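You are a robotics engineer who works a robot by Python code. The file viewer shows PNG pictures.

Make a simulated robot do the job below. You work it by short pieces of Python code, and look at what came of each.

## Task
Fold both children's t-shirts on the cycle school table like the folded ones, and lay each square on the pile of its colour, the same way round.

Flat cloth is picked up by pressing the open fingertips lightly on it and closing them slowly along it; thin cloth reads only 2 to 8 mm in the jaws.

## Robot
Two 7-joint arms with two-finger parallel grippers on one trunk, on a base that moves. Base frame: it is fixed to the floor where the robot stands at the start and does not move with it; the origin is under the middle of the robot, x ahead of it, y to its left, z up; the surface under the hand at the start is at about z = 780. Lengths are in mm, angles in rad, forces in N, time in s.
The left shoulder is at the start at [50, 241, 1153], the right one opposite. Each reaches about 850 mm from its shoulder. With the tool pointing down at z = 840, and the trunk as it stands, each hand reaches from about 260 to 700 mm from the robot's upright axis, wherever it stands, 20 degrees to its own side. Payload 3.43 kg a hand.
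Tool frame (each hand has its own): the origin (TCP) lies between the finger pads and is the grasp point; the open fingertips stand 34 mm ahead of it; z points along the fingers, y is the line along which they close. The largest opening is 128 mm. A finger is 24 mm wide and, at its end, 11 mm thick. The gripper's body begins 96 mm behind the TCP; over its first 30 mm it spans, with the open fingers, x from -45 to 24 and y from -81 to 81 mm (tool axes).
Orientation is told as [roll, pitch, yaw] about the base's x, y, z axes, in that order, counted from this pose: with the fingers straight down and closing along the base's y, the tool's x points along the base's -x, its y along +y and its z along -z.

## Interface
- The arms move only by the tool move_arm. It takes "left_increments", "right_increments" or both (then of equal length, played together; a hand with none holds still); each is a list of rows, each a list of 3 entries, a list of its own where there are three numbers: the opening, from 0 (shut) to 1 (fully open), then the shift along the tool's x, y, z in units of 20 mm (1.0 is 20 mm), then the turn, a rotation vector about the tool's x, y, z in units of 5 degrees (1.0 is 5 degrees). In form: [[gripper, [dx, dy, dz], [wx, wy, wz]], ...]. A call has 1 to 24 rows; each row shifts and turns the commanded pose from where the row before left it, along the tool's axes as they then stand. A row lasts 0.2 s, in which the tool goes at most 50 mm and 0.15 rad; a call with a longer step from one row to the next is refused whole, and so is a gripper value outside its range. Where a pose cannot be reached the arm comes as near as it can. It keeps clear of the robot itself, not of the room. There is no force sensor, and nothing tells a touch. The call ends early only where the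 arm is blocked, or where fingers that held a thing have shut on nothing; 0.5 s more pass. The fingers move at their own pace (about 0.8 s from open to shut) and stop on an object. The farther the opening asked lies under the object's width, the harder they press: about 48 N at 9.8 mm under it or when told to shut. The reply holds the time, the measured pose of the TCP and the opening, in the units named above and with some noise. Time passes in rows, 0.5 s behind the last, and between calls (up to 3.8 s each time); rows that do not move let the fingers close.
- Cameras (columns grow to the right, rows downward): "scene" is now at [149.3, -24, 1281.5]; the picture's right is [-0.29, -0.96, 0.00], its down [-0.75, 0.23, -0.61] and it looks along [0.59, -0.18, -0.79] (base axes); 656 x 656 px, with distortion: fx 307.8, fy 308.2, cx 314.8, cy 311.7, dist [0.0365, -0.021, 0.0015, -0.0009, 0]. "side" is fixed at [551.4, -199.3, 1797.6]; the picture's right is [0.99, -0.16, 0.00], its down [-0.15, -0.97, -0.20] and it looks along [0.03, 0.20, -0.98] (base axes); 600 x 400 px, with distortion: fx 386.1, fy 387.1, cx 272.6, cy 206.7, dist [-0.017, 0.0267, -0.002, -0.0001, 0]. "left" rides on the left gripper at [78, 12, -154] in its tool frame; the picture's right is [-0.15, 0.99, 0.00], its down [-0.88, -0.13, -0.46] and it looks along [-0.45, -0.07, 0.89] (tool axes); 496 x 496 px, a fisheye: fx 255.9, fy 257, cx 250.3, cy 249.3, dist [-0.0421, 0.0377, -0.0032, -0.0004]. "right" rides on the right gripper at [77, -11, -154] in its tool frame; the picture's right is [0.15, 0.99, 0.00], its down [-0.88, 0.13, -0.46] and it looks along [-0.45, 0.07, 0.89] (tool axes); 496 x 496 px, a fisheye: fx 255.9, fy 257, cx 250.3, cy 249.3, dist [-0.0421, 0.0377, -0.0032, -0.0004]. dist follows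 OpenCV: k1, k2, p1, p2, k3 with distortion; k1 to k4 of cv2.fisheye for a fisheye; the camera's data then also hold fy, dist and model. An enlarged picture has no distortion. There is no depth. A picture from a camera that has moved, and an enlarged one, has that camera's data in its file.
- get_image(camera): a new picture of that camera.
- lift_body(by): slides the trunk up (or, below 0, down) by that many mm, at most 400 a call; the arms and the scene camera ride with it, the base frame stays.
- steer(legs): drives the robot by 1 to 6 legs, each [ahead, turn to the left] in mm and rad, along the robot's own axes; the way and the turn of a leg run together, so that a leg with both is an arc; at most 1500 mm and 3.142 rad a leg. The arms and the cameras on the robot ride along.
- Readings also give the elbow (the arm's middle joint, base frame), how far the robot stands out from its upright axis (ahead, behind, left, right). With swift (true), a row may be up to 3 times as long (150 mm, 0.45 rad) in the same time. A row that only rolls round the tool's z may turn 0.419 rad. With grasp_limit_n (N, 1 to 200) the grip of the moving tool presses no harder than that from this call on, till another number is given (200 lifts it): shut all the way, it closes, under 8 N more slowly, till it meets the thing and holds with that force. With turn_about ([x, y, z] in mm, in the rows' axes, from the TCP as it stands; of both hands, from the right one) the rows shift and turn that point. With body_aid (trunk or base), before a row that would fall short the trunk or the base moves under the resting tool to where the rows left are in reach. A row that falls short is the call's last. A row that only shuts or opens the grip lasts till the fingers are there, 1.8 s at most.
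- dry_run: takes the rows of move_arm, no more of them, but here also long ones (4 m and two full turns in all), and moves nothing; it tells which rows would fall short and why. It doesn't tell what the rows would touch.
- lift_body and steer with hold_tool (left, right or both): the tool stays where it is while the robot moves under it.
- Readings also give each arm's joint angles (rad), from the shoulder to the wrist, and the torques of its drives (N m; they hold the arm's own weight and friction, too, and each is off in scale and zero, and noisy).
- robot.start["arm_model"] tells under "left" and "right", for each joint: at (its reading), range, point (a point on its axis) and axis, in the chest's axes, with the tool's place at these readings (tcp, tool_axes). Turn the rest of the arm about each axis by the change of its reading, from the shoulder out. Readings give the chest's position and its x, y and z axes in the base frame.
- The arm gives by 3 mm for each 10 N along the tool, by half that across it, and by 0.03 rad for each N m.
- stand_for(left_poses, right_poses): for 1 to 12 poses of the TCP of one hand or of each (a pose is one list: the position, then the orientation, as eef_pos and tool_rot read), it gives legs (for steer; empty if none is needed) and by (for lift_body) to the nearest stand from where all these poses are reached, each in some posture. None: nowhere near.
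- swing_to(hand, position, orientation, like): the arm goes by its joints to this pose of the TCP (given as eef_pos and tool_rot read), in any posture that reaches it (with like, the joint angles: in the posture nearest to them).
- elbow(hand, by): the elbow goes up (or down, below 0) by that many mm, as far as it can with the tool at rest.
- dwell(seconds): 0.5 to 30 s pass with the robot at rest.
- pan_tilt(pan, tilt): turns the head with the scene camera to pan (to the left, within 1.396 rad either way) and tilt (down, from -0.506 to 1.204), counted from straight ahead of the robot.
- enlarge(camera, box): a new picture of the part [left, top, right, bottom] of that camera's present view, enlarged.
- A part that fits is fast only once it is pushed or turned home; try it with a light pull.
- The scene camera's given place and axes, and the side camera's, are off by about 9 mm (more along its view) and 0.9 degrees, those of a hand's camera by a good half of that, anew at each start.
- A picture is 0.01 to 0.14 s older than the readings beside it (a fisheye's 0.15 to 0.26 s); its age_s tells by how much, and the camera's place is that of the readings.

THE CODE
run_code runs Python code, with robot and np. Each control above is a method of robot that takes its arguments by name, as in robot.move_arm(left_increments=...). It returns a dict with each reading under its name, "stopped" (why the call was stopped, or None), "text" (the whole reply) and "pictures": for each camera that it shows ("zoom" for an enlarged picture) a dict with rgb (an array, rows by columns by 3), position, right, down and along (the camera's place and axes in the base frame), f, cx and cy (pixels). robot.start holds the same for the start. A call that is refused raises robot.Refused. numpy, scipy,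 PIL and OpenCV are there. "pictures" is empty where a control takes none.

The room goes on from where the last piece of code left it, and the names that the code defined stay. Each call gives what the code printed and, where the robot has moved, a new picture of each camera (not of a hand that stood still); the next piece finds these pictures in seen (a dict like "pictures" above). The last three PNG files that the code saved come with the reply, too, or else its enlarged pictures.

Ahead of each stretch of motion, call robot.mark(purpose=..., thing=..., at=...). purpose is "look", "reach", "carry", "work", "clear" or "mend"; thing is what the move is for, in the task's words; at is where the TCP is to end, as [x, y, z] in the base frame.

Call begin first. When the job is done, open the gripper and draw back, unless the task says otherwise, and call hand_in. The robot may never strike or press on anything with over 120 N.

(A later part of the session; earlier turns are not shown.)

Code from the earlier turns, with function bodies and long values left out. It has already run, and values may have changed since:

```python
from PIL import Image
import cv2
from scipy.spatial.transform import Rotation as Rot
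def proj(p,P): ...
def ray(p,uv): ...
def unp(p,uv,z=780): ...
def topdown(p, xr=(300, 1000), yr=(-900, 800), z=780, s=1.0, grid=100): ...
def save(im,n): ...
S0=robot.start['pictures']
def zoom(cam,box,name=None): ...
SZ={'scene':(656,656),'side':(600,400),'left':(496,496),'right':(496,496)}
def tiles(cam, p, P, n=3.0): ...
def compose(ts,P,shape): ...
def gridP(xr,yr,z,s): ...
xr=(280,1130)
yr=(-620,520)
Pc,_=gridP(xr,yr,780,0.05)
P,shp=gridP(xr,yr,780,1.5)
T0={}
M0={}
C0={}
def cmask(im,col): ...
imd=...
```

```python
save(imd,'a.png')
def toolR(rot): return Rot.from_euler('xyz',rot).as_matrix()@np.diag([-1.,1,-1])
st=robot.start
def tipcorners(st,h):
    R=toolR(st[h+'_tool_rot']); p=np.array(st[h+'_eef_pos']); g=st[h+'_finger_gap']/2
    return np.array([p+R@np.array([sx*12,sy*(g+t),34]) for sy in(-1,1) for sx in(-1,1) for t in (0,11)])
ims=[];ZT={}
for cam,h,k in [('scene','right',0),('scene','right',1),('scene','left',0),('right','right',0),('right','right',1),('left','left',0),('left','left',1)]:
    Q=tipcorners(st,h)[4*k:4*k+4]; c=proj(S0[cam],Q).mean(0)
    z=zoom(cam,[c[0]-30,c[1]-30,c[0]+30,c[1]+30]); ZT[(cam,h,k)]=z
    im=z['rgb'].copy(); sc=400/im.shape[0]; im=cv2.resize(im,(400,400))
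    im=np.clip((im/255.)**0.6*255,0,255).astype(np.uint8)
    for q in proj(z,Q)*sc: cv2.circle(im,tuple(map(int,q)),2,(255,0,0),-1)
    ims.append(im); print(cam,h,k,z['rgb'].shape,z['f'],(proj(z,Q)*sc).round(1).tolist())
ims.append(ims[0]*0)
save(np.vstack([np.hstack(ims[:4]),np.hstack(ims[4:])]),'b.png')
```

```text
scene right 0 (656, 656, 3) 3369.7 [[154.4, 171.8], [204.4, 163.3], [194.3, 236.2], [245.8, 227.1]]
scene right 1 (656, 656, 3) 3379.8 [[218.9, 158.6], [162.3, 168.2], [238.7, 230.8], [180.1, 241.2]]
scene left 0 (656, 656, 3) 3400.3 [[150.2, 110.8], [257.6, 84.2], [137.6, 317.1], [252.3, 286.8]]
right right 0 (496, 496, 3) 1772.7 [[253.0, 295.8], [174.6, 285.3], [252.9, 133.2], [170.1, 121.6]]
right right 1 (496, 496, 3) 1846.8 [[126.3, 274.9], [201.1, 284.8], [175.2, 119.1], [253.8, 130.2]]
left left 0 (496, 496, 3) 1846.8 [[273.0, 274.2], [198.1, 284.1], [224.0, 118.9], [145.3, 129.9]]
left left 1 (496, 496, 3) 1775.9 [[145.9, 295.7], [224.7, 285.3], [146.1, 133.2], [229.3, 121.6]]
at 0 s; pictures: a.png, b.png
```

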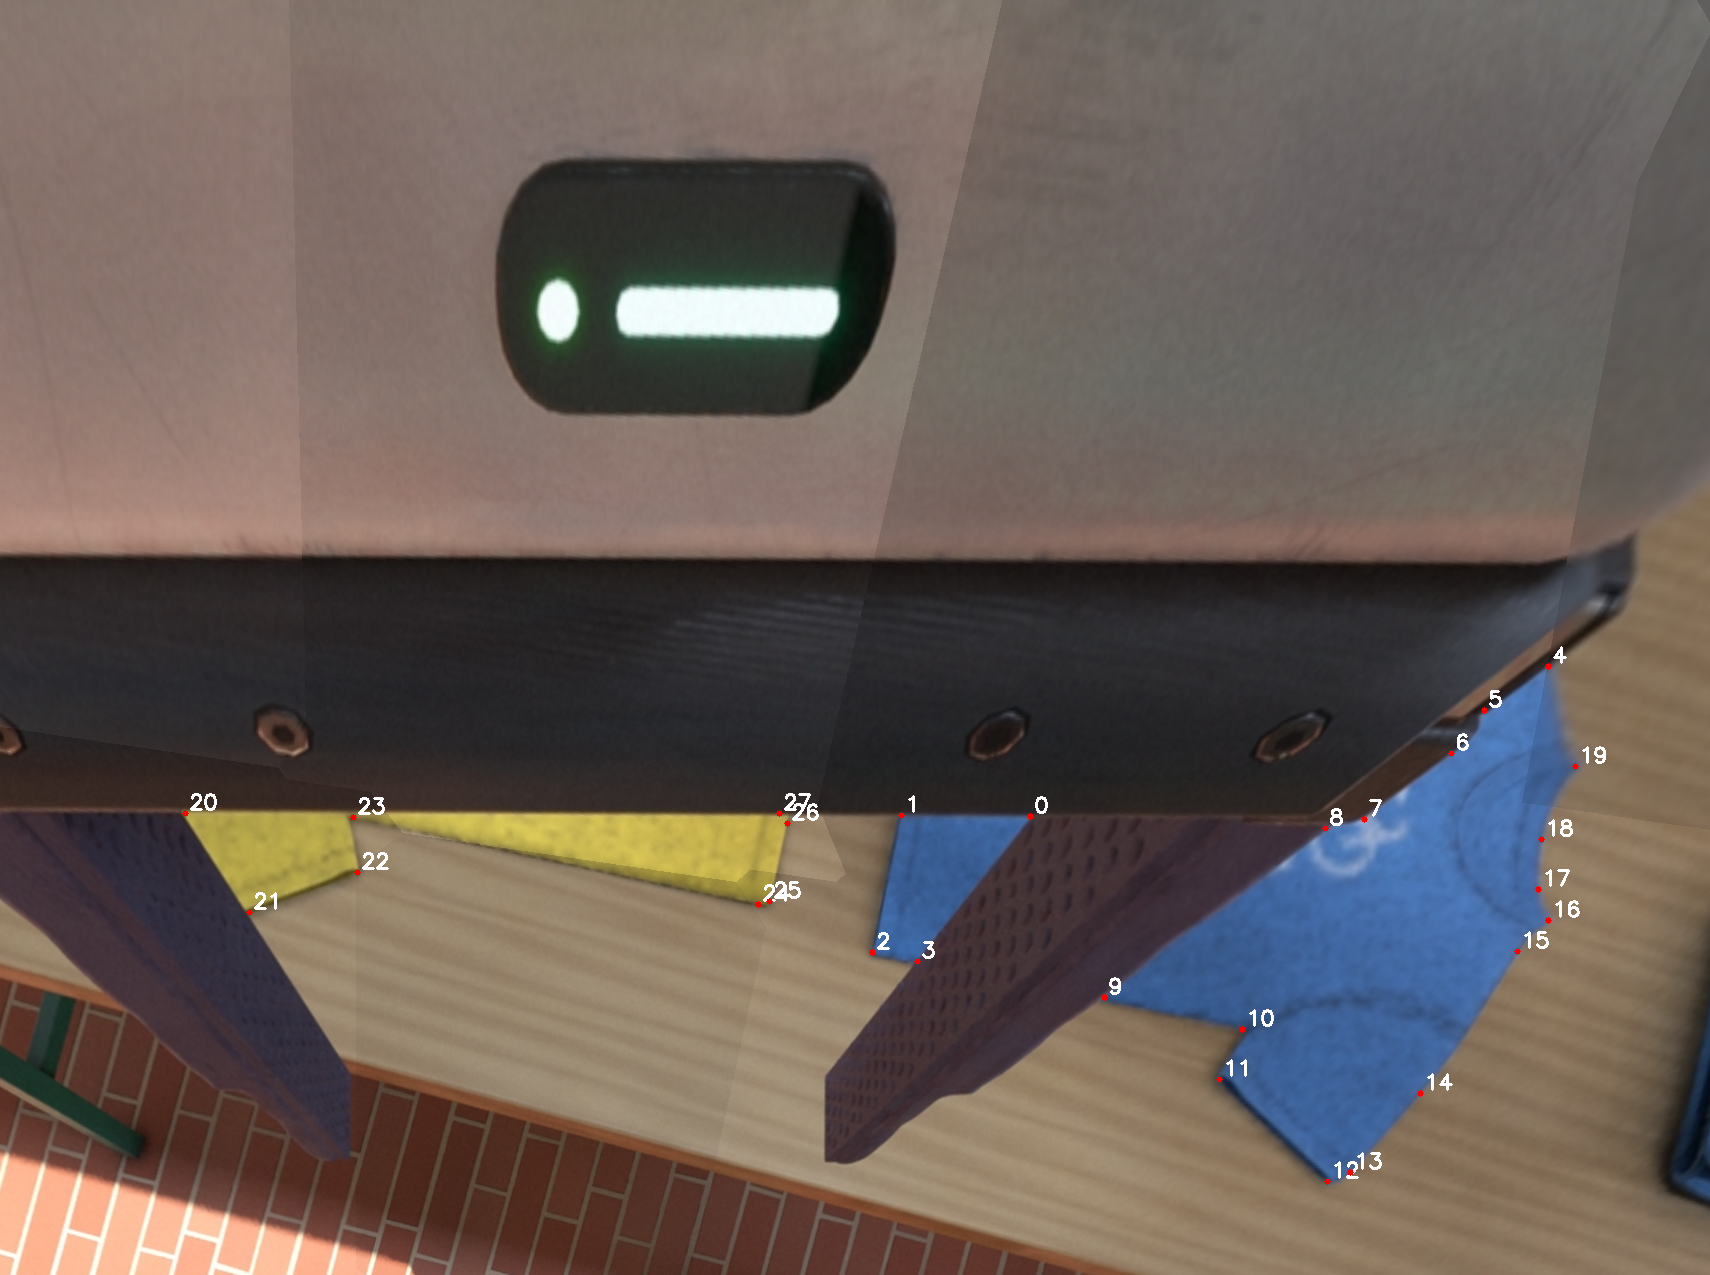

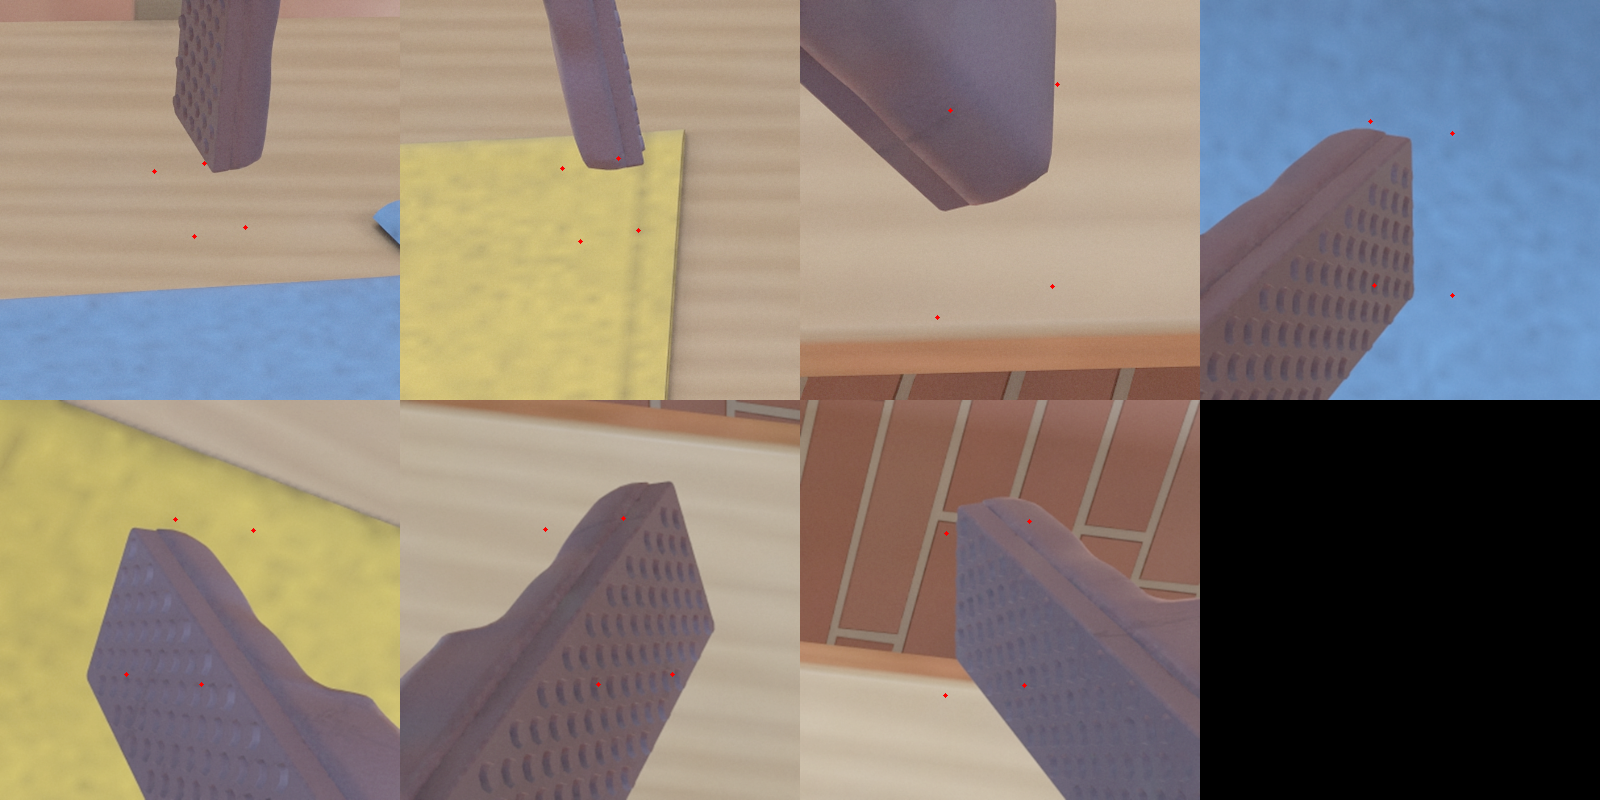

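```python
from scipy.optimize import least_squares
def mp(u,v): return np.array([1130-v/1.5,520-u/1.5,780.])
obs={'scene':dict(bhf=(993,411),bhn=(893,916),baf=(1384,487),ban=(1283,995),bsf2=(1378,418),bsn2=(1253,1042),bcf=(1636,717),bcn=(1603,881),bsn1=(1374,1160),bsf1=(1531,362),yhf=(902,316),yhn=(782,864),yaf=(462,222),ysf2=(496,158),ysf1=(368,33),ysn1=(181,893)),
 'side':dict(bhf=(972,484),bhn=(882,976),baf=(1359,552),ban=(1266,1048),bsf2=(1347,493),bsn2=(1239,1099),bsn1=(1362,1210),bsf1=(1498,433),yhf=(882,393),yhn=(774,928),yaf=(456,306),ysf2=(484,253),ysf1=(354,131),ysn1=(179,968),yan=(342,845),ysn2=(349,905),ycn=(72,598),ycf=(107,429)),
 'right':dict(bhf=(985,450),bhn=(890,936),ban=(1270,1012),bsn2=(1242,1062),bcf=(1609,740),bcn=(1580,901),bsn1=(1360,1172),yhn=(784,886),yan=(356,798),ysn2=(361,857),ysn1=(187,914),ycn=(91,550)),
 'left':dict(bhn=(871,953),ban=(1243,1029),bsn2=(1218,1078),bcf=(1576,766),bcn=(1549,920),bsn1=(1333,1186),yhn=(768,907),ysn2=(359,872),yan=(353,817))}
tipobs=[('scene','right',0,0,(175,107)),('scene','right',0,2,(214,172)),('scene','right',1,2,(243,165)),('scene','left',0,2,(143,211)),
('right','right',0,0,(214,294)),('right','right',0,2,(211,139)),('right','right',1,0,(87,277)),('right','right',1,2,(133,128)),
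('left','left',0,0,(314,228)),('left','left',0,2,(272,82)),('left','left',1,0,(157,258)),('left','left',1,2,(158,107))]
cams=['scene','side','right','left']
names=sorted({k for o in obs.values() for k in o})
def camR(p): return np.stack([p['right'],p['down'],p['along']],1)
def nrm(v): return v/np.linalg.norm(v,axis=-1,keepdims=True)
OB=[]  # cam, R0, pos0, dir in cam frame, name
for c in cams:
    for k,uv in obs[c].items(): OB.append((c,camR(S0[c]),S0[c]['position'],camR(S0[c]).T@nrm(mp(*uv)-S0[c]['position']),k))
TB=[]
for c,h,k,i,uv in tipobs:
    z=ZT[(c,h,k)]; d=ray(z,np.array(uv)*z['rgb'].shape[0]/400)[0]
    TB.append((c,camR(S0[c]),S0[c]['position'],camR(S0[c]).T@d,h,k,i))
def corr(R0,p0,e): return R0@Rot.from_rotvec(e[3:]).as_matrix(), p0+R0@e[:3]
def res(x):
    E={c:x[6*i:6*i+6] for i,c in enumerate(cams)}; zt=x[24]; hw=x[25]; pts={n:np.r_[x[26+2*i:28+2*i],zt] for i,n in enumerate(names)}
    r=[]
    for c,R0,p0,d,k in OB:
        R,p=corr(R0,p0,E[c]); v=pts[k]-p; r+=list((nrm(v)-R@d)*np.linalg.norm(v)/1.2)
    for c,R0,p0,d,h,k,i in TB:
        R,p=corr(R0,p0,E[c]); Q=np.array(st[h+'_eef_pos'])+toolR(st[h+'_tool_rot'])@np.array([(-1 if i==0 else 1)*hw,(2*k-1)*64.05,34]); v=Q-p
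        r+=list((nrm(v)-R@d)*np.linalg.norm(v)/(1.0 if c=='scene' else 0.5))
    for c in cams:
        s=1 if c in('scene','side') else 0.6
        r+=list(E[c][:3]/(np.array([6,6,9])*s))+list(E[c][3:]/(0.012*s))
    r+=[(zt-784)/10,(hw-12)/1]
    return np.array(r)
x0=np.r_[np.zeros(24),784,12,np.concatenate([np.mean([mp(*obs[c][n])[:2] for c in cams if n in obs[c]],0) for n in names])]
sol=least_squares(res,x0,x_scale='jac'); x=sol.x
cov=np.linalg.inv(sol.jac.T@sol.jac); sd=np.sqrt(np.diag(cov))
print('cost',sol.cost,len(sol.fun),'zt',x[24],sd[24],'hw',x[25])
CE={c:x[6*i:6*i+6] for i,c in enumerate(cams)}
for c in cams: print(c,CE[c][:3].round(1),np.degrees(CE[c][3:]).round(2))
PT={n:x[26+2*i:28+2*i] for i,n in enumerate(names)}
for i,n in enumerate(names): print(n,PT[n].round(1),sd[26+2*i:28+2*i].round(1))
```

```text
cost 28.615675763082773 227 zt 781.1226415577419 2.020904922792689 hw 11.517653662779324
scene [-1.7  8.1  4.8] [-0.41 -0.11 -0.26]
side [ 8.2 -4.3 10.4] [-0.16  0.98  0.45]
right [ 6.5 -0.7 -0.4] [-0.06 -0.22 -0.2 ]
left [-4.4  4.6 -7.8] [-0.35  0.11 -0.29]
baf [ 782.4 -386.7] [2.8 2.2]
ban [ 454.6 -322.3] [1.4 1.7]
bcf [ 636. -550.] [2.4 3. ]
bcn [ 529.4 -530.3] [1.9 2.8]
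bhf [ 829.6 -131.9] [3.  1.4]
bhn [504.9 -69. ] [1.5 0.9]
bsf1 [ 861.3 -480.2] [3.3 2.7]
bsf2 [ 822.9 -380.1] [3.  2.2]
bsn1 [ 347.8 -383.2] [1.3 2. ]
bsn2 [ 421.8 -303.8] [1.3 1.6]
yaf [951.1 210.4] [3.6 2.1]
yan [595.6 284.9] [2.  1.7]
ycf [872.3 439.1] [3.4 3.2]
ycn [760.1 461.5] [2.9 3. ]
yhf [891.  -72.8] [3.2 1.6]
yhn [537.3   1.9] [1.6 0.9]
ysf1 [1069.3  274. ] [4.3 2.6]
ysf2 [987.7 189.7] [3.8 2.1]
ysn1 [517.  393.8] [1.9 2.3]
ysn2 [556.6 280.7] [1.9 1.6]
at 0 s; pictures: none, as the robot has not moved
```

```python
def fixp(p,cam,ref=None):
    # corrected copy of picture p; ref = uncorrected full picture of the same camera at the same moment
    if ref is None: ref=p
    R0=camR(ref); R,pos=corr(R0,ref['position'],CE[cam]); Q=R@np.linalg.inv(R0)
    q=dict(p); q['position']=p['position']+(pos-ref['position'])
    for k in('right','down','along'): q[k]=Q@p[k]
    return q
F0={c:fixp(S0[c],c) for c in cams}
# table edges from the side camera
zs=fixp(zoom('side',[150,0,450,200],'a.png'),'side',S0['side'])
print(zs['rgb'].shape)
im=topdown(F0['scene'],xr=(100,1300),yr=(-1100,900),z=779,s=0.8); save(im,'b.png')
im=topdown(F0['right'],xr=(100,1300),yr=(-1000,1100),z=779,s=0.8); save(im,'c.png')
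im=topdown(F0['side'],xr=(-300,1300),yr=(-700,800),z=779,s=0.8); save(im,'a.png')
```

```text
(396, 600, 3)
at 0 s; pictures: b.png, c.png, a.png
```

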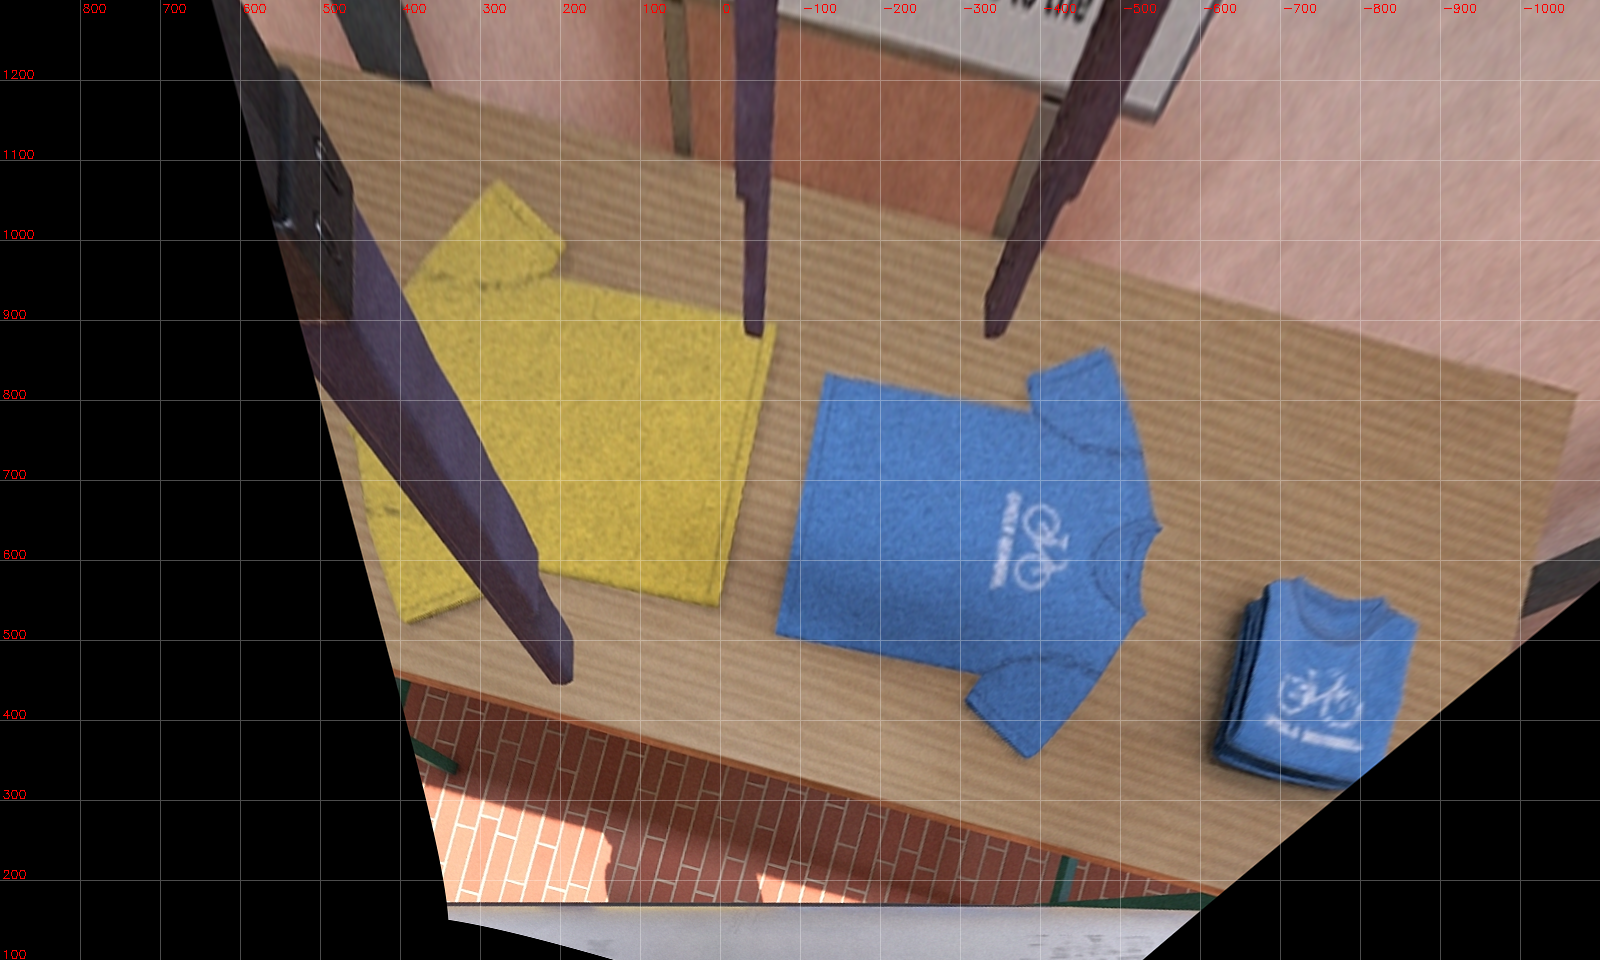

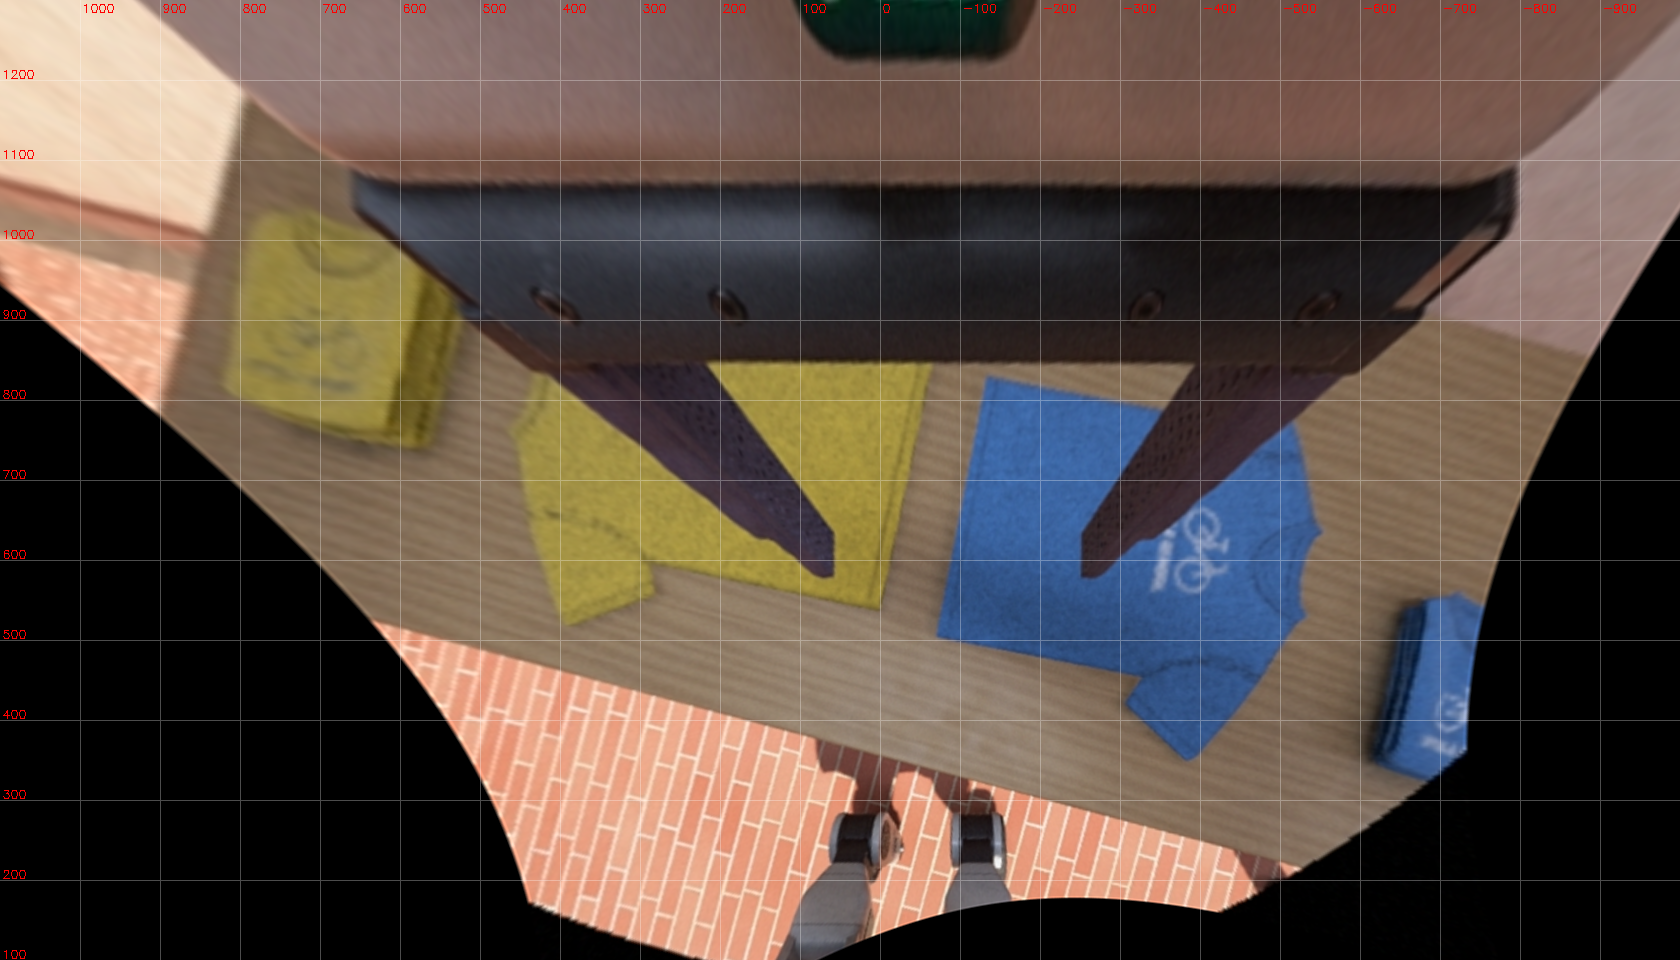

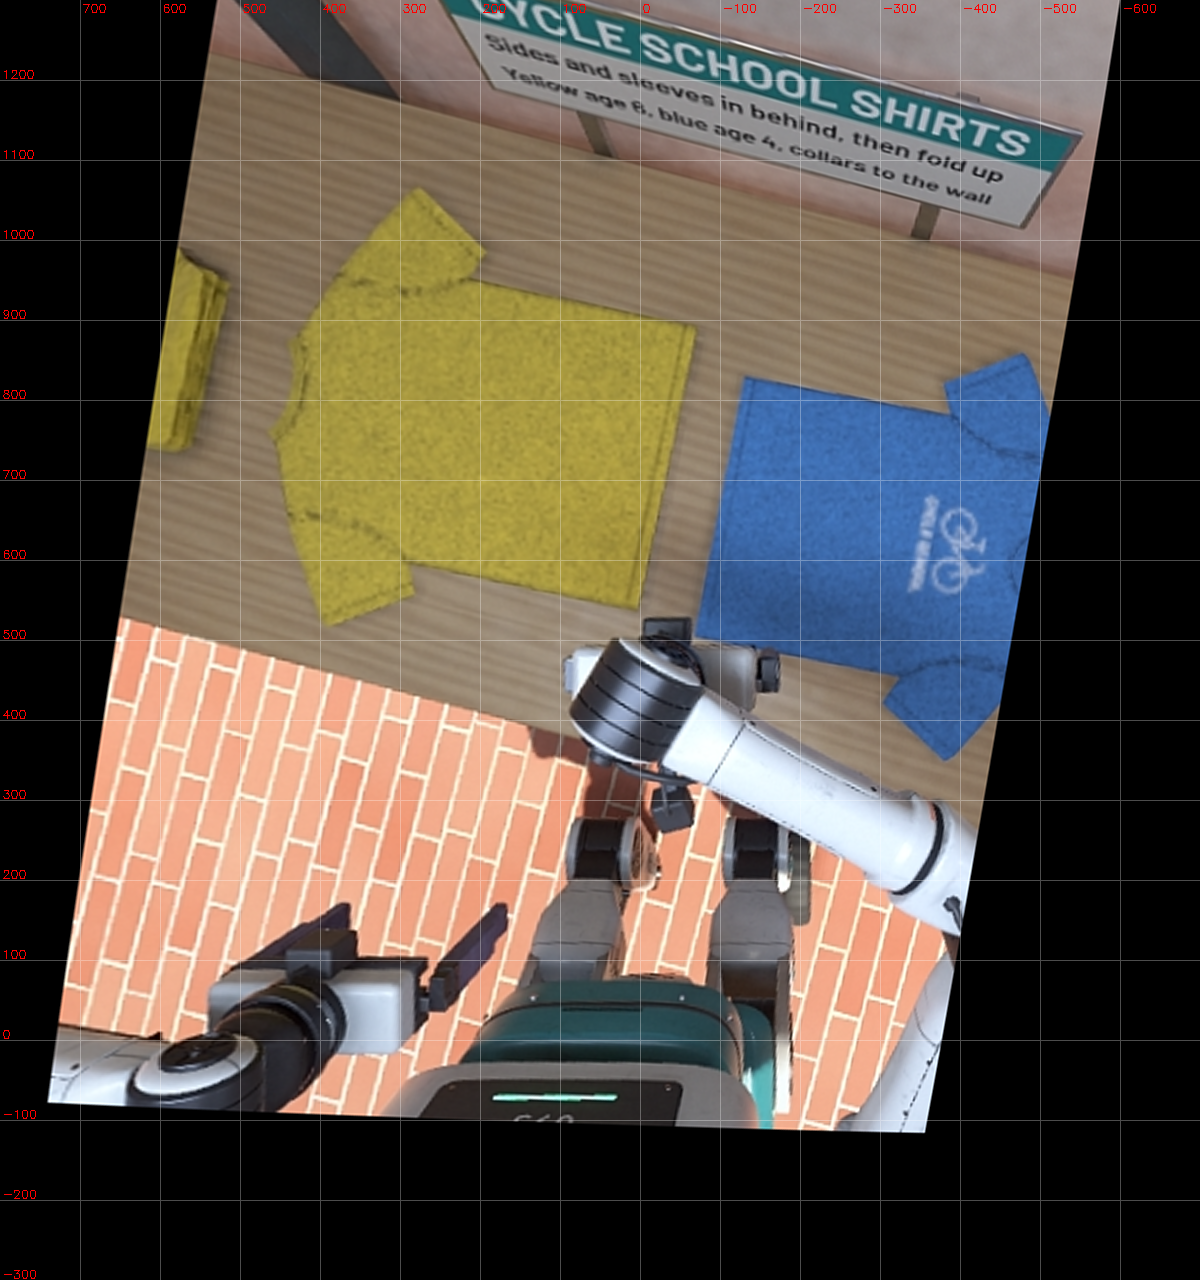

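```python
import time
A=np.radians(14.7); eU=np.array([np.cos(A),-np.sin(A),0]); eV=np.array([np.sin(A),np.cos(A),0]); eZ=np.array([0,0,1.]); U0=348
def W(u,v,z): return eU*(u+U0)+eV*v+eZ*z
def TUV(P):
    P=np.array(P,float); 
    if P.shape[-1]==2: P=np.concatenate([P,np.zeros(P.shape[:-1]+(1,))],-1)
    return np.stack([P@eU-U0,P@eV,P[...,2]],-1)
for n in names: print(n,TUV(PT[n])[:2].round(0),end='; ')
def gridT(ur,vr,z,s):
    us=np.arange(ur[1],ur[0],-1/s); vs=np.arange(vr[1],vr[0],-1/s); V,U=np.meshgrid(vs,us)
    return (U.reshape(-1,1)+U0)*eU+V.reshape(-1,1)*eV+eZ*z,U.shape
def drawgrid(im,ur,vr,s,g):
    ov=im.copy()
    for u in range(int(np.ceil(ur[0]/g))*g,int(ur[1]),g):
        r=int(round((ur[1]-u)*s)); cv2.line(ov,(0,r),(im.shape[1],r),(255,255,255),1)
    for v in range(int(np.ceil(vr[0]/g))*g,int(vr[1]),g):
        c=int(round((vr[1]-v)*s)); cv2.line(ov,(c,0),(c,im.shape[0]),(255,255,255),1)
    im=cv2.addWeighted(im,0.75,ov,0.25,0)
    for u in range(int(np.ceil(ur[0]/g))*g,int(ur[1]),g): cv2.putText(im,str(u),(2,int((ur[1]-u)*s)-2),0,0.42,(255,0,0),1)
    for v in range(int(np.ceil(vr[0]/g))*g,int(vr[1]),g): cv2.putText(im,str(v),(int((vr[1]-v)*s)+2,12),0,0.42,(255,0,0),1)
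    return im
LT={}
def tview(cam,ur,vr,z=781,s=1.5,g=50,n=2.5,name=None,reuse=False):
    if not reuse:
        ref=robot.get_image(camera=cam)['pictures'][cam]
        Pc,_=gridT(ur,vr,z,0.1)
        LT[cam]=[fixp(t,cam,ref) for t in tiles(cam,fixp(ref,cam),Pc,n)]
    P,shp=gridT(ur,vr,z,s); im=compose(LT[cam],P,shp)
    if g: im=drawgrid(im,ur,vr,s,g)
    if name: save(im,name)
    return im
a=tview('scene',(80,420),(-760,-440),z=779,s=2,n=4); b=tview('scene',(80,420),(-760,-440),z=810,s=2,reuse=True); save(np.hstack([a,b]),'a.png')
a=tview('right',(170,530),(680,1000),z=779,s=2,n=4); b=tview('right',(170,530),(680,1000),z=810,s=2,reuse=True); save(np.hstack([a,b]),'b.png')
a=tview('side',(170,530),(680,850),z=779,s=2,n=4); b=tview('side',(170,530),(680,850),z=810,s=2,reuse=True); save(np.hstack([a,b]),'c.png')
```

```text
baf [ 507. -175.]; ban [ 174. -196.]; bcf [ 407. -371.]; bcn [ 299. -379.]; bhf [488.  83.]; bhn [158.  61.]; bsf1 [ 607. -246.]; bsf2 [ 544. -159.]; bsn1 [  86. -282.]; bsn2 [ 137. -187.]; yaf [519. 445.]; yan [156. 427.]; ycf [384. 646.]; ycn [270. 639.]; yhf [532. 156.]; yhn [171. 138.]; ysf1 [617. 536.]; ysf2 [559. 434.]; ysn1 [ 52. 512.]; ysn2 [119. 413.];
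at 0 s; pictures: a.png, b.png, c.png
```

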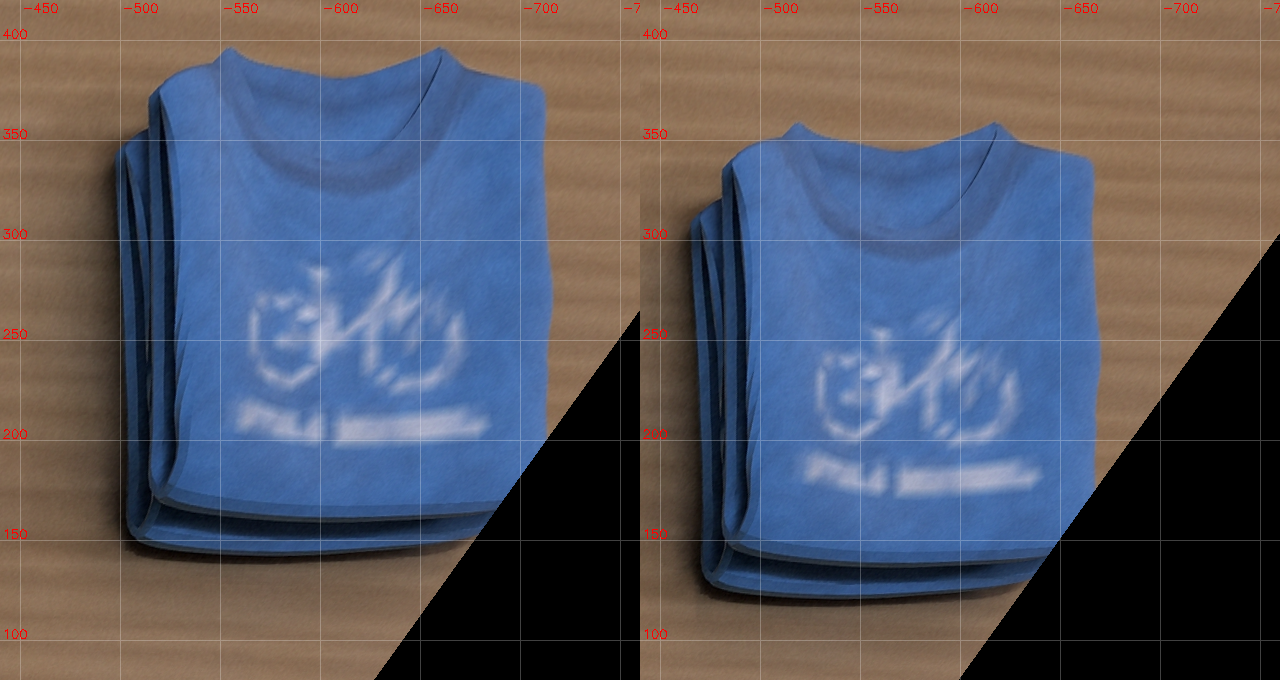

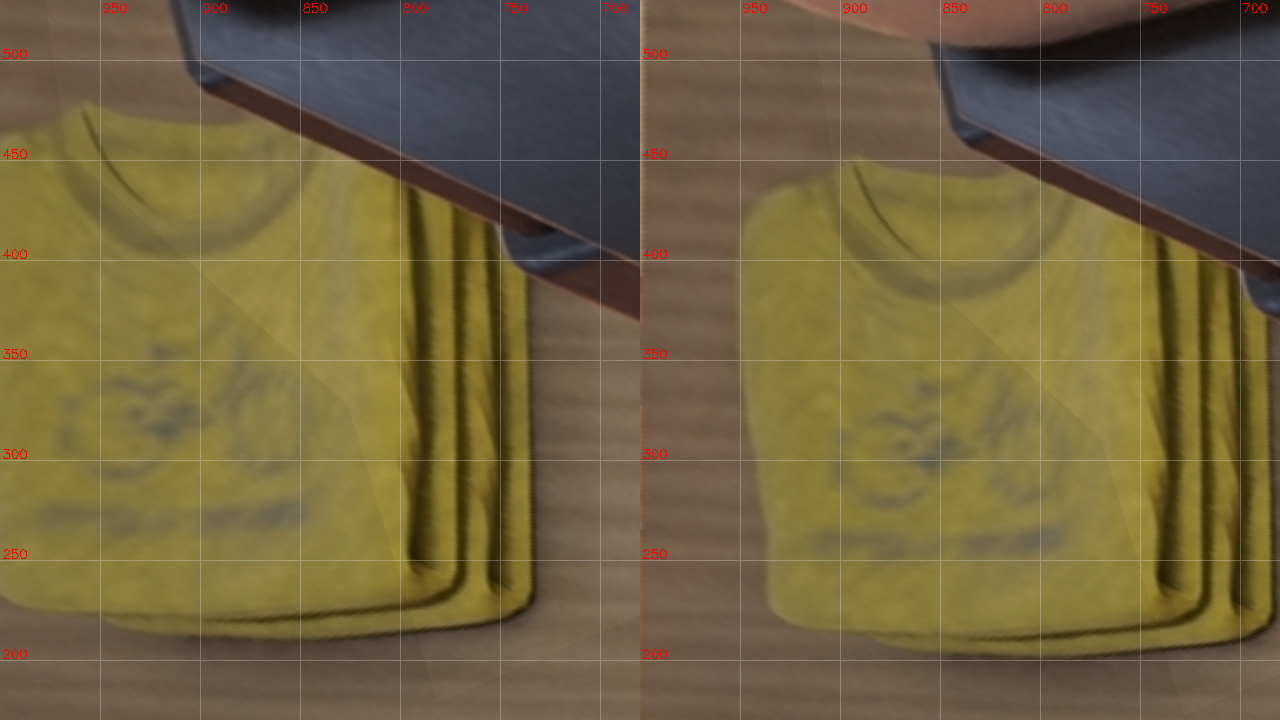

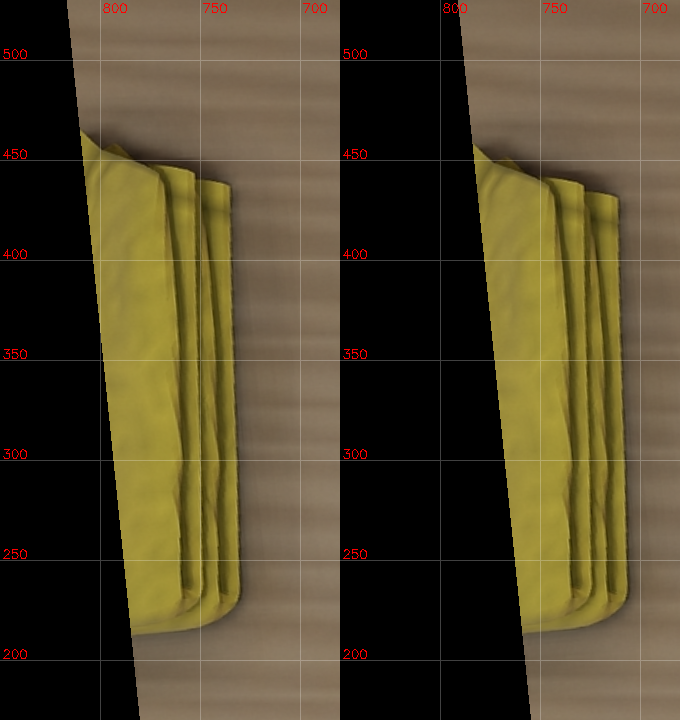

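```python
AM=robot.start['arm_model']
def rv2m(v):
    th=np.linalg.norm(v)
    if th<1e-12: return np.eye(3)
    k=v/th; K=np.array([[0,-k[2],k[1]],[k[2],0,-k[0]],[-k[1],k[0],0]]); return np.eye(3)+np.sin(th)*K+(1-np.cos(th))*K@K
def m2rv(R): return Rot.from_matrix(R).as_rotvec()
def fk(h,q):
    m=AM[h]; R=np.eye(3); t=np.zeros(3); pts=[];axs=[]
    for i in range(7):
        a=np.array(m['axis'][i]); a/=np.linalg.norm(a); p=np.array(m['point'][i])
        pts.append(R@p+t); axs.append(R@a)
        Ri=rv2m(a*(q[i]-m['at'][i])); t=t+R@(p-Ri@p); R=R@Ri
    return R@np.array(m['tcp'])+t, R@np.array(m['tool_axes']).T, np.array(pts), np.array(axs)
def ik(h,p,R,q0,it=60,cen=0.0):
    q=np.array(q0,float); rg=np.array(AM[h]['range']); mid=rg.mean(1); half=(rg[:,1]-rg[:,0])/2
    for k in range(it):
        P_,R_,pts,axs=fk(h,q); e=np.r_[(p-P_)/300,m2rv(R@R_.T)]
        if np.abs(e).max()<1e-3 and (cen==0 or k>15): break
        J=np.vstack([np.cross(axs,P_-pts).T/300,axs.T])
        w=np.ones(7)
        for _ in range(2):
            Jw=J*w; Ji=Jw.T@np.linalg.inv(Jw@Jw.T+0.002*np.eye(6)); dq=w*(Ji@e)
            hit=((q+dq<rg[:,0]+0.02)&(dq<0))|((q+dq>rg[:,1]-0.02)&(dq>0))
            if not hit.any(): break
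            w[hit]=0.02
        if cen: 
            g=-((q-mid)/half)**5*cen; dq=dq+(np.eye(7)-np.linalg.pinv(J)@J)@g
        dq*=min(1,0.4/np.abs(dq).max()); q=np.clip(q+dq,rg[:,0]+0.02,rg[:,1]-0.02)
    P_,R_,_,_=fk(h,q)
    return q,np.linalg.norm(p-P_),np.linalg.norm(m2rv(R@R_.T))
RT=np.stack([eU,eV,eZ],1)
def ori(yaw=0,pu=0,pv=0):
    # yaw (deg) in the table frame; pu: fingers lean toward +U; pv: fingers lean toward +V
    return RT@rv2m(np.radians([pv,-pu,0.]))@rv2m(np.radians([0,0,yaw]))@np.diag([-1.,1,-1])
def chestT(u,v,hd,z=1153.5): return W(u,v,z), RT@rv2m(np.radians([0,0,hd]))
def ikw(h,tip,R,stand,q0,cen=0.2):
    c,Rc=chestT(*stand); p=W(*tip)-R[:,2]*34
    return ik(h,Rc.T@(p-c),Rc.T@R,q0,cen=cen)
def show(h,seq,stand,q0=None):
    q=np.array(q0 if q0 is not None else AM[h]['at'])
    for tip,o in seq:
        q,e,a=ikw(h,tip,ori(*o),stand,q); print(h,tip,o,'err %.0f %.2f'%(e,a),q.round(2),'elb',fk(h,q)[2][3].round(0))
    return q
for h in('left','right'):
    pts=np.array(AM[h]['point']); print(np.linalg.norm(pts[3]-pts[1]),np.linalg.norm(pts[5]-pts[3]),np.linalg.norm(fk(h,[1.5,0,0,0.035,0,0,0])[2][5]-pts[1]))
stand=(-200,350,0,1120)
for yl,yr_ in((90,-90),(-90,90)):
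  show('left',[((150,520,900),(yl/2,0,0)),((80,500,780),(yl,0,0)),((200,500,950),(yl,0,0)),((400,500,790),(yl,-30,0)),((430,500,780),(yl,0,0)),((100,500,790),(yl,45,0))],stand)
  show('right',[((190,160,900),(yr_/2,0,0)),((190,160,780),(yr_,0,0)),((250,160,870),(yr_,0,0)),((330,160,790),(yr_,-30,0)),((380,160,780),(yr_,0,0)),((200,160,790),(yr_,45,0))],stand)
```

```text
310.573727156693 300.57258690705646 610.4380345216869
310.70321852211316 300.6733942336768 610.6750128279232
left (150, 520, 900) (45.0, 0, 0) err 0 0.00 [ 1.87  0.84 -1.72  2.2  -1.36  1.51 -1.01] elb [264. 458.  63.]
left (80, 500, 780) (90, 0, 0) err 0 0.00 [ 1.55  0.78 -1.85  2.41 -1.8   1.38  0.08] elb [284. 445. -10.]
left (200, 500, 950) (90, 0, 0) err 0 0.00 [ 1.96  0.7  -1.7   1.95 -1.25  1.58 -0.34] elb [282. 426.  92.]
left (400, 500, 790) (90, -30, 0) err 58 0.15 [ 1.47  0.05 -1.71  0.36 -1.33  1.78 -1.25] elb [359. 237. -34.]
left (430, 500, 780) (90, 0, 0) err 0 0.00 [ 1.49  0.16 -1.69  0.64 -1.52  1.43 -1.09] elb [358. 271. -28.]
left (100, 500, 790) (90, 45, 0) err 43 0.09 [ 1.58 -0.12 -2.55  2.49 -2.59  1.87  1.35] elb [356. 193. -15.]
right (190, 160, 900) (-45.0, 0, 0) err 0 0.00 [ 1.83  0.85 -1.7   2.06 -1.39  1.55 -1.16] elb [ 262. -462.   53.]
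right (190, 160, 780) (-90, 0, 0) err 0 0.00 [ 1.54  0.84 -1.77  2.05 -1.69  1.38 -0.35] elb [ 271. -459.  -11.]
right (250, 160, 870) (-90, 0, 0) err 0 0.00 [ 1.73  0.76 -1.71  1.83 -1.47  1.51 -0.51] elb [ 285. -441.   35.]
right (330, 160, 790) (-90, -30, 0) err 9 0.02 [ 1.43  0.02 -1.66  0.22 -1.41  1.9  -1.37] elb [ 357. -229.  -46.]
right (380, 160, 780) (-90, 0, 0) err 0 0.00 [ 1.5   0.46 -1.68  1.13 -1.57  1.41 -0.9 ] elb [ 336. -360.  -23.]
right (200, 160, 790) (-90, 45, 0) err 13 0.04 [ 1.79  0.57 -2.52  2.49 -2.84  1.43  0.74] elb [ 315. -398.   43.]
left (150, 520, 900) (-45.0, 0, 0) err 0 0.00 [ 1.76  0.84 -1.6   2.2  -1.4   1.59 -2.57] elb [268. 459.  41.]
left (80, 500, 780) (-90, 0, 0) err 0 0.00 [ 1.96  0.61 -2.27  2.41 -1.7   1.03 -2.98] elb [299. 405.  87.]
left (200, 500, 950) (-90, 0, 0) err 38 0.32 [ 1.5   0.66 -1.09  2.04 -1.38  1.94 -2.98] elb [306. 417.  -9.]
left (400, 500, 790) (-90, -30, 0) err 148 0.95 [ 1.52  0.55 -1.69  1.35 -1.33  1.62 -2.98] elb [325. 385. -15.]
left (430, 500, 780) (-90, 0, 0) err 321 0.68 [ 2.31 -0.09 -2.55  1.91 -1.46 -0.1  -2.98] elb [288. 201. 196.]
left (100, 500, 790) (-90, 45, 0) err 43 0.09 [ 1.58 -0.13 -2.55  2.49 -2.58  1.87 -1.78] elb [356. 190. -13.]
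right (190, 160, 900) (45.0, 0, 0) err 0 0.00 [ 1.75  0.86 -1.61  2.06 -1.42  1.6  -2.72] elb [ 264. -463.   39.]
right (190, 160, 780) (90, 0, 0) err 37 0.17 [ 2.1   0.56 -2.52  2.28 -1.83  0.82 -2.98] elb [ 290. -396.  121.]
right (250, 160, 870) (90, 0, 0) err 64 0.32 [ 2.27  0.57 -2.5   2.27 -1.77  0.82 -2.98] elb [ 264. -399.  160.]
right (330, 160, 790) (90, -30, 0) err 121 0.91 [ 1.57  0.75 -1.76  1.66 -1.49  1.58 -2.98] elb [ 291. -437.   -5.]
right (380, 160, 780) (90, 0, 0) err 309 0.59 [ 2.44 -0.06 -2.55  2.04 -1.44 -0.03 -2.92] elb [ 262. -211.  225.]
right (200, 160, 790) (90, 45, 0) err 44 0.07 [ 1.9   0.45 -2.55  2.49 -2.84  1.38 -2.25] elb [ 324. -367.   75.]
at 0 s; pictures: none, as the robot has not moved
```

```python
zl=fixp(zoom('left',[100,0,340,240],'a.png'),'left',S0['left'])
zs=fixp(zoom('side',[0,130,240,340],'b.png'),'side',S0['side'])
zr=fixp(zoom('right',[200,0,420,160],'c.png'),'right',S0['right'])
```

```text
at 0 s; pictures: a.png, b.png, c.png
```

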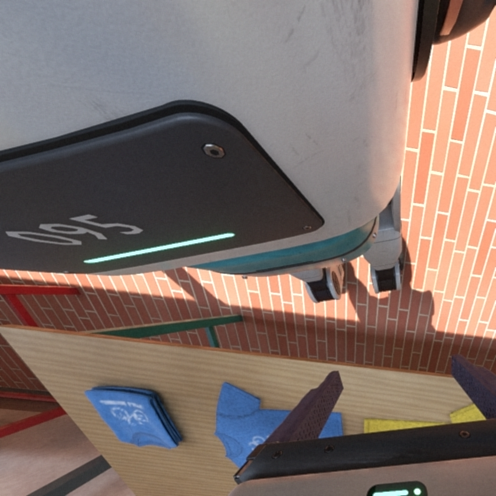

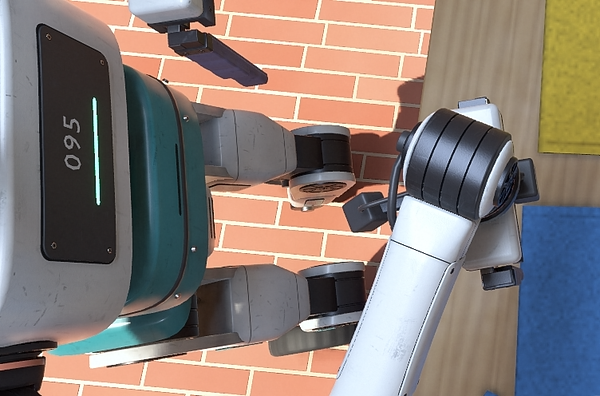

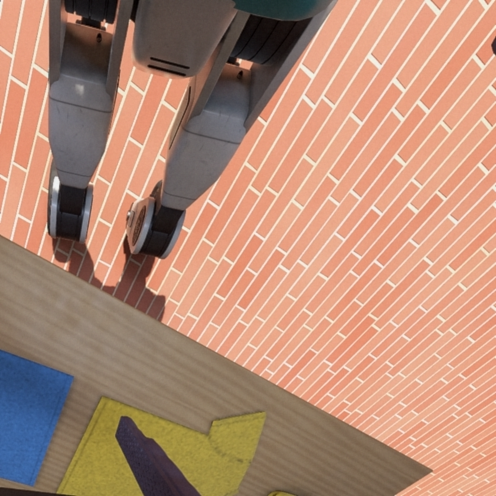

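```python
def tri(*ob):
    A_=np.zeros((3,3)); b=np.zeros(3); L=[]
    for p,uv in ob:
        d=ray(p,uv)[0]; M=np.eye(3)-np.outer(d,d); A_+=M; b+=M@p['position']; L.append((M,p['position']))
    X=np.linalg.solve(A_,b); return X.round(0),[round(np.linalg.norm(M@(X-c)),1) for M,c in L]
print('grille',tri((zr,(168,68)),(zs,(212,222))))
print('Rthigh seam',tri((zr,(80,97)),(zs,(250,300))))
print('Lthigh seam',tri((zr,(218,122)),(zs,(235,145))))
print('Rknee front',tri((zr,(70,240)),(zs,(364,290))))
print('Lknee front',tri((zr,(155,256)),(zs,(353,152))))
print('light bar ends',tri((zl,(232,235)),(zs,(95,100))),tri((zl,(87,261)),(zs,(99,203))))
print('screw',tri((zl,(308,227)),(zs,(103,62))))
print('feet',TUV(unp(F0['scene'],[[38,478],[0,468],[560,440],[650,405]],20)).round(0))
print('feet L cam',TUV(unp(F0['left'],[[82,168],[392,202],[0,197],[460,248]],20)).round(0))
```

```text
grille (array([ 46.,  -4., 704.]), [np.float64(3.8), np.float64(3.8)])
Rthigh seam (array([  89., -129.,  698.]), [np.float64(1.2), np.float64(1.2)])
Lthigh seam (array([ 91.,  98., 714.]), [np.float64(2.1), np.float64(2.1)])
Rknee front (array([ 134., -123.,  272.]), [np.float64(0.5), np.float64(0.5)])
Lknee front (array([246.,  75., 651.]), [np.float64(0.8), np.float64(0.8)])
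light bar ends (array([ 150.,   49., 1132.]), [np.float64(0.6), np.float64(0.6)]) (array([ 150.,  -48., 1133.]), [np.float64(1.3), np.float64(1.3)])
screw (array([ 148.,   91., 1115.]), [np.float64(1.0), np.float64(1.0)])
feet [[   45.   998.    20.]
 [   82.  1155.    20.]
 [  112.  -941.    20.]
 [  235. -1388.    20.]]
feet L cam [[   46.  -759.    20.]
 [   58.  1026.    20.]
 [  234. -1658.    20.]
 [  263.  1783.    20.]]
at 0 s; pictures: none, as the robot has not moved
```

```python
s1=(-300,320,0,1153); s2=(-180,320,0,1153)
ql=show('left',[((60,480,950),(45,0,0)),((95,475,780),(93,0,0)),((-25,475,800),(93,0,0)),((0,475,880),(93,0,0)),((110,475,915),(93,0,0))],s1)
qr=show('right',[((190,160,950),(-45,0,0)),((195,160,780),(-87,0,0)),((75,160,790),(-87,0,0)),((130,160,830),(-87,0,0))],s1)
ql=show('left',[((110,475,915),(93,0,0)),((250,480,795),(93,-35,0)),((455,500,780),(93,0,0)),((310,490,920),(93,0,0)),((180,480,800),(93,40,0)),
  ((200,300,900),(40,0,0)),((230,165,780),(3,0,0)),((220,400,1000),(3,0,0)),((210,630,800),(3,0,-40)),((220,410,780),(3,0,0)),((300,600,1080),(45,15,0)),((400,841,1060),(90,25,0)),((220,841,830),(90,55,0))],s2,ql)
qr=show('right',[((130,160,830),(-87,0,0)),((180,160,795),(-87,-35,0)),((390,165,780),(-87,0,0)),((280,160,795),(-87,40,0))],s2,qr)
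```

```text
left (60, 480, 950) (45, 0, 0) err 0 0.00 [ 1.91  0.79 -1.72  2.14 -1.31  1.53 -1.02] elb [270. 447.  76.]
left (95, 475, 780) (93, 0, 0) err 0 0.00 [ 1.49  0.71 -1.82  1.97 -1.75  1.32 -0.22] elb [297. 428. -24.]
left (-25, 475, 800) (93, 0, 0) err 0 0.00 [ 1.45  0.81 -1.81  2.41 -1.87  1.42  0.12] elb [276. 451. -33.]
left (0, 475, 880) (93, 0, 0) err 0 0.00 [ 1.68  0.82 -1.7   2.38 -1.55  1.48  0.04] elb [275. 454.  23.]
left (110, 475, 915) (93, 0, 0) err 0 0.00 [ 1.78  0.72 -1.72  1.97 -1.43  1.51 -0.29] elb [291. 431.  49.]
right (190, 160, 950) (-45, 0, 0) err 0 0.00 [ 1.83  0.6  -1.73  1.61 -1.36  1.56 -1.37] elb [ 309. -400.   66.]
right (195, 160, 780) (-87, 0, 0) err 0 0.00 [ 1.49  0.57 -1.78  1.55 -1.63  1.31 -0.63] elb [ 320. -392.  -26.]
right (75, 160, 790) (-87, 0, 0) err 0 0.00 [ 1.46  0.76 -1.77  2.06 -1.77  1.37 -0.29] elb [ 287. -440.  -29.]
right (130, 160, 830) (-87, 0, 0) err 0 0.00 [ 1.55  0.7  -1.72  1.88 -1.63  1.42 -0.44] elb [ 299. -427.   -8.]
left (110, 475, 915) (93, 0, 0) err 0 0.00 [ 1.84  0.82 -1.71  2.41 -1.41  1.48  0.05] elb [269. 454.  57.]
left (250, 480, 795) (93, -35, 0) err 0 0.00 [ 1.45  0.31 -1.85  0.97 -1.12  1.74 -0.89] elb [348. 319. -42.]
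left (455, 500, 780) (93, 0, 0) err 0 0.00 [ 1.43  0.17 -1.7   0.56 -1.51  1.37 -1.12] elb [355. 274. -45.]
left (310, 490, 920) (93, 0, 0) err 0 0.00 [ 1.75  0.63 -1.71  1.63 -1.43  1.54 -0.53] elb [308. 409.  45.]
left (180, 480, 800) (93, 40, 0) err 15 0.02 [ 1.51  0.57 -2.31  2.49 -2.84  1.59  0.69] elb [317. 396. -30.]
left (200, 300, 900) (40, 0, 0) err 0 0.00 [ 1.85  0.16 -1.81  1.75 -1.32  1.34 -0.92] elb [348. 272.  82.]
left (230, 165, 780) (3, 0, 0) err 0 0.00 [ 1.43 -0.3  -1.77  1.07 -1.61  1.37 -1.7 ] elb [337. 130. -43.]
left (220, 400, 1000) (3, 0, 0) err 0 0.00 [ 1.95  0.48 -1.64  1.83 -1.22  1.59 -1.75] elb [314. 368. 104.]
left (210, 630, 800) (3, 0, -40) err 0 0.00 [ 0.14  1.08 -0.17  1.65 -1.37  1.49 -2.95] elb [  91.  513. -145.]
left (220, 410, 780) (3, 0, 0) err 0 0.00 [ 1.19  0.52 -1.46  1.87 -1.91  1.59 -1.76] elb [ 310.  377. -101.]
left (300, 600, 1080) (45, 15, 0) err 0 0.00 [ 1.98  0.98 -1.48  1.81 -1.44  1.76 -1.51] elb [223. 487.  77.]
left (400, 841, 1060) (90, 25, 0) err 0 0.00 [ 1.88  1.16 -1.52  1.21 -1.6   1.5  -1.52] elb [185. 517.  45.]
left (220, 841, 830) (90, 55, 0) err 0 0.00 [ 0.87  1.93 -1.73  2.05 -1.13 -0.26 -2.08] elb [-21. 538.  56.]
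right (130, 160, 830) (-87, 0, 0) err 0 0.00 [ 1.54  0.83 -1.75  2.33 -1.73  1.44 -0.11] elb [ 275. -456.  -11.]
right (180, 160, 795) (-87, -35, 0) err 0 0.00 [ 1.45  0.51 -1.82  1.41 -1.15  1.64 -0.76] elb [ 328. -374.  -40.]
right (390, 165, 780) (-87, 0, 0) err 0 0.00 [ 1.46  0.39 -1.73  1.13 -1.58  1.35 -0.87] elb [ 342. -340.  -36.]
right (280, 160, 795) (-87, 40, 0) err 0 0.00 [ 1.4   0.76 -2.    2.28 -2.76  1.36  0.19] elb [ 282. -442.  -48.]
at 0 s; pictures: none, as the robot has not moved
```

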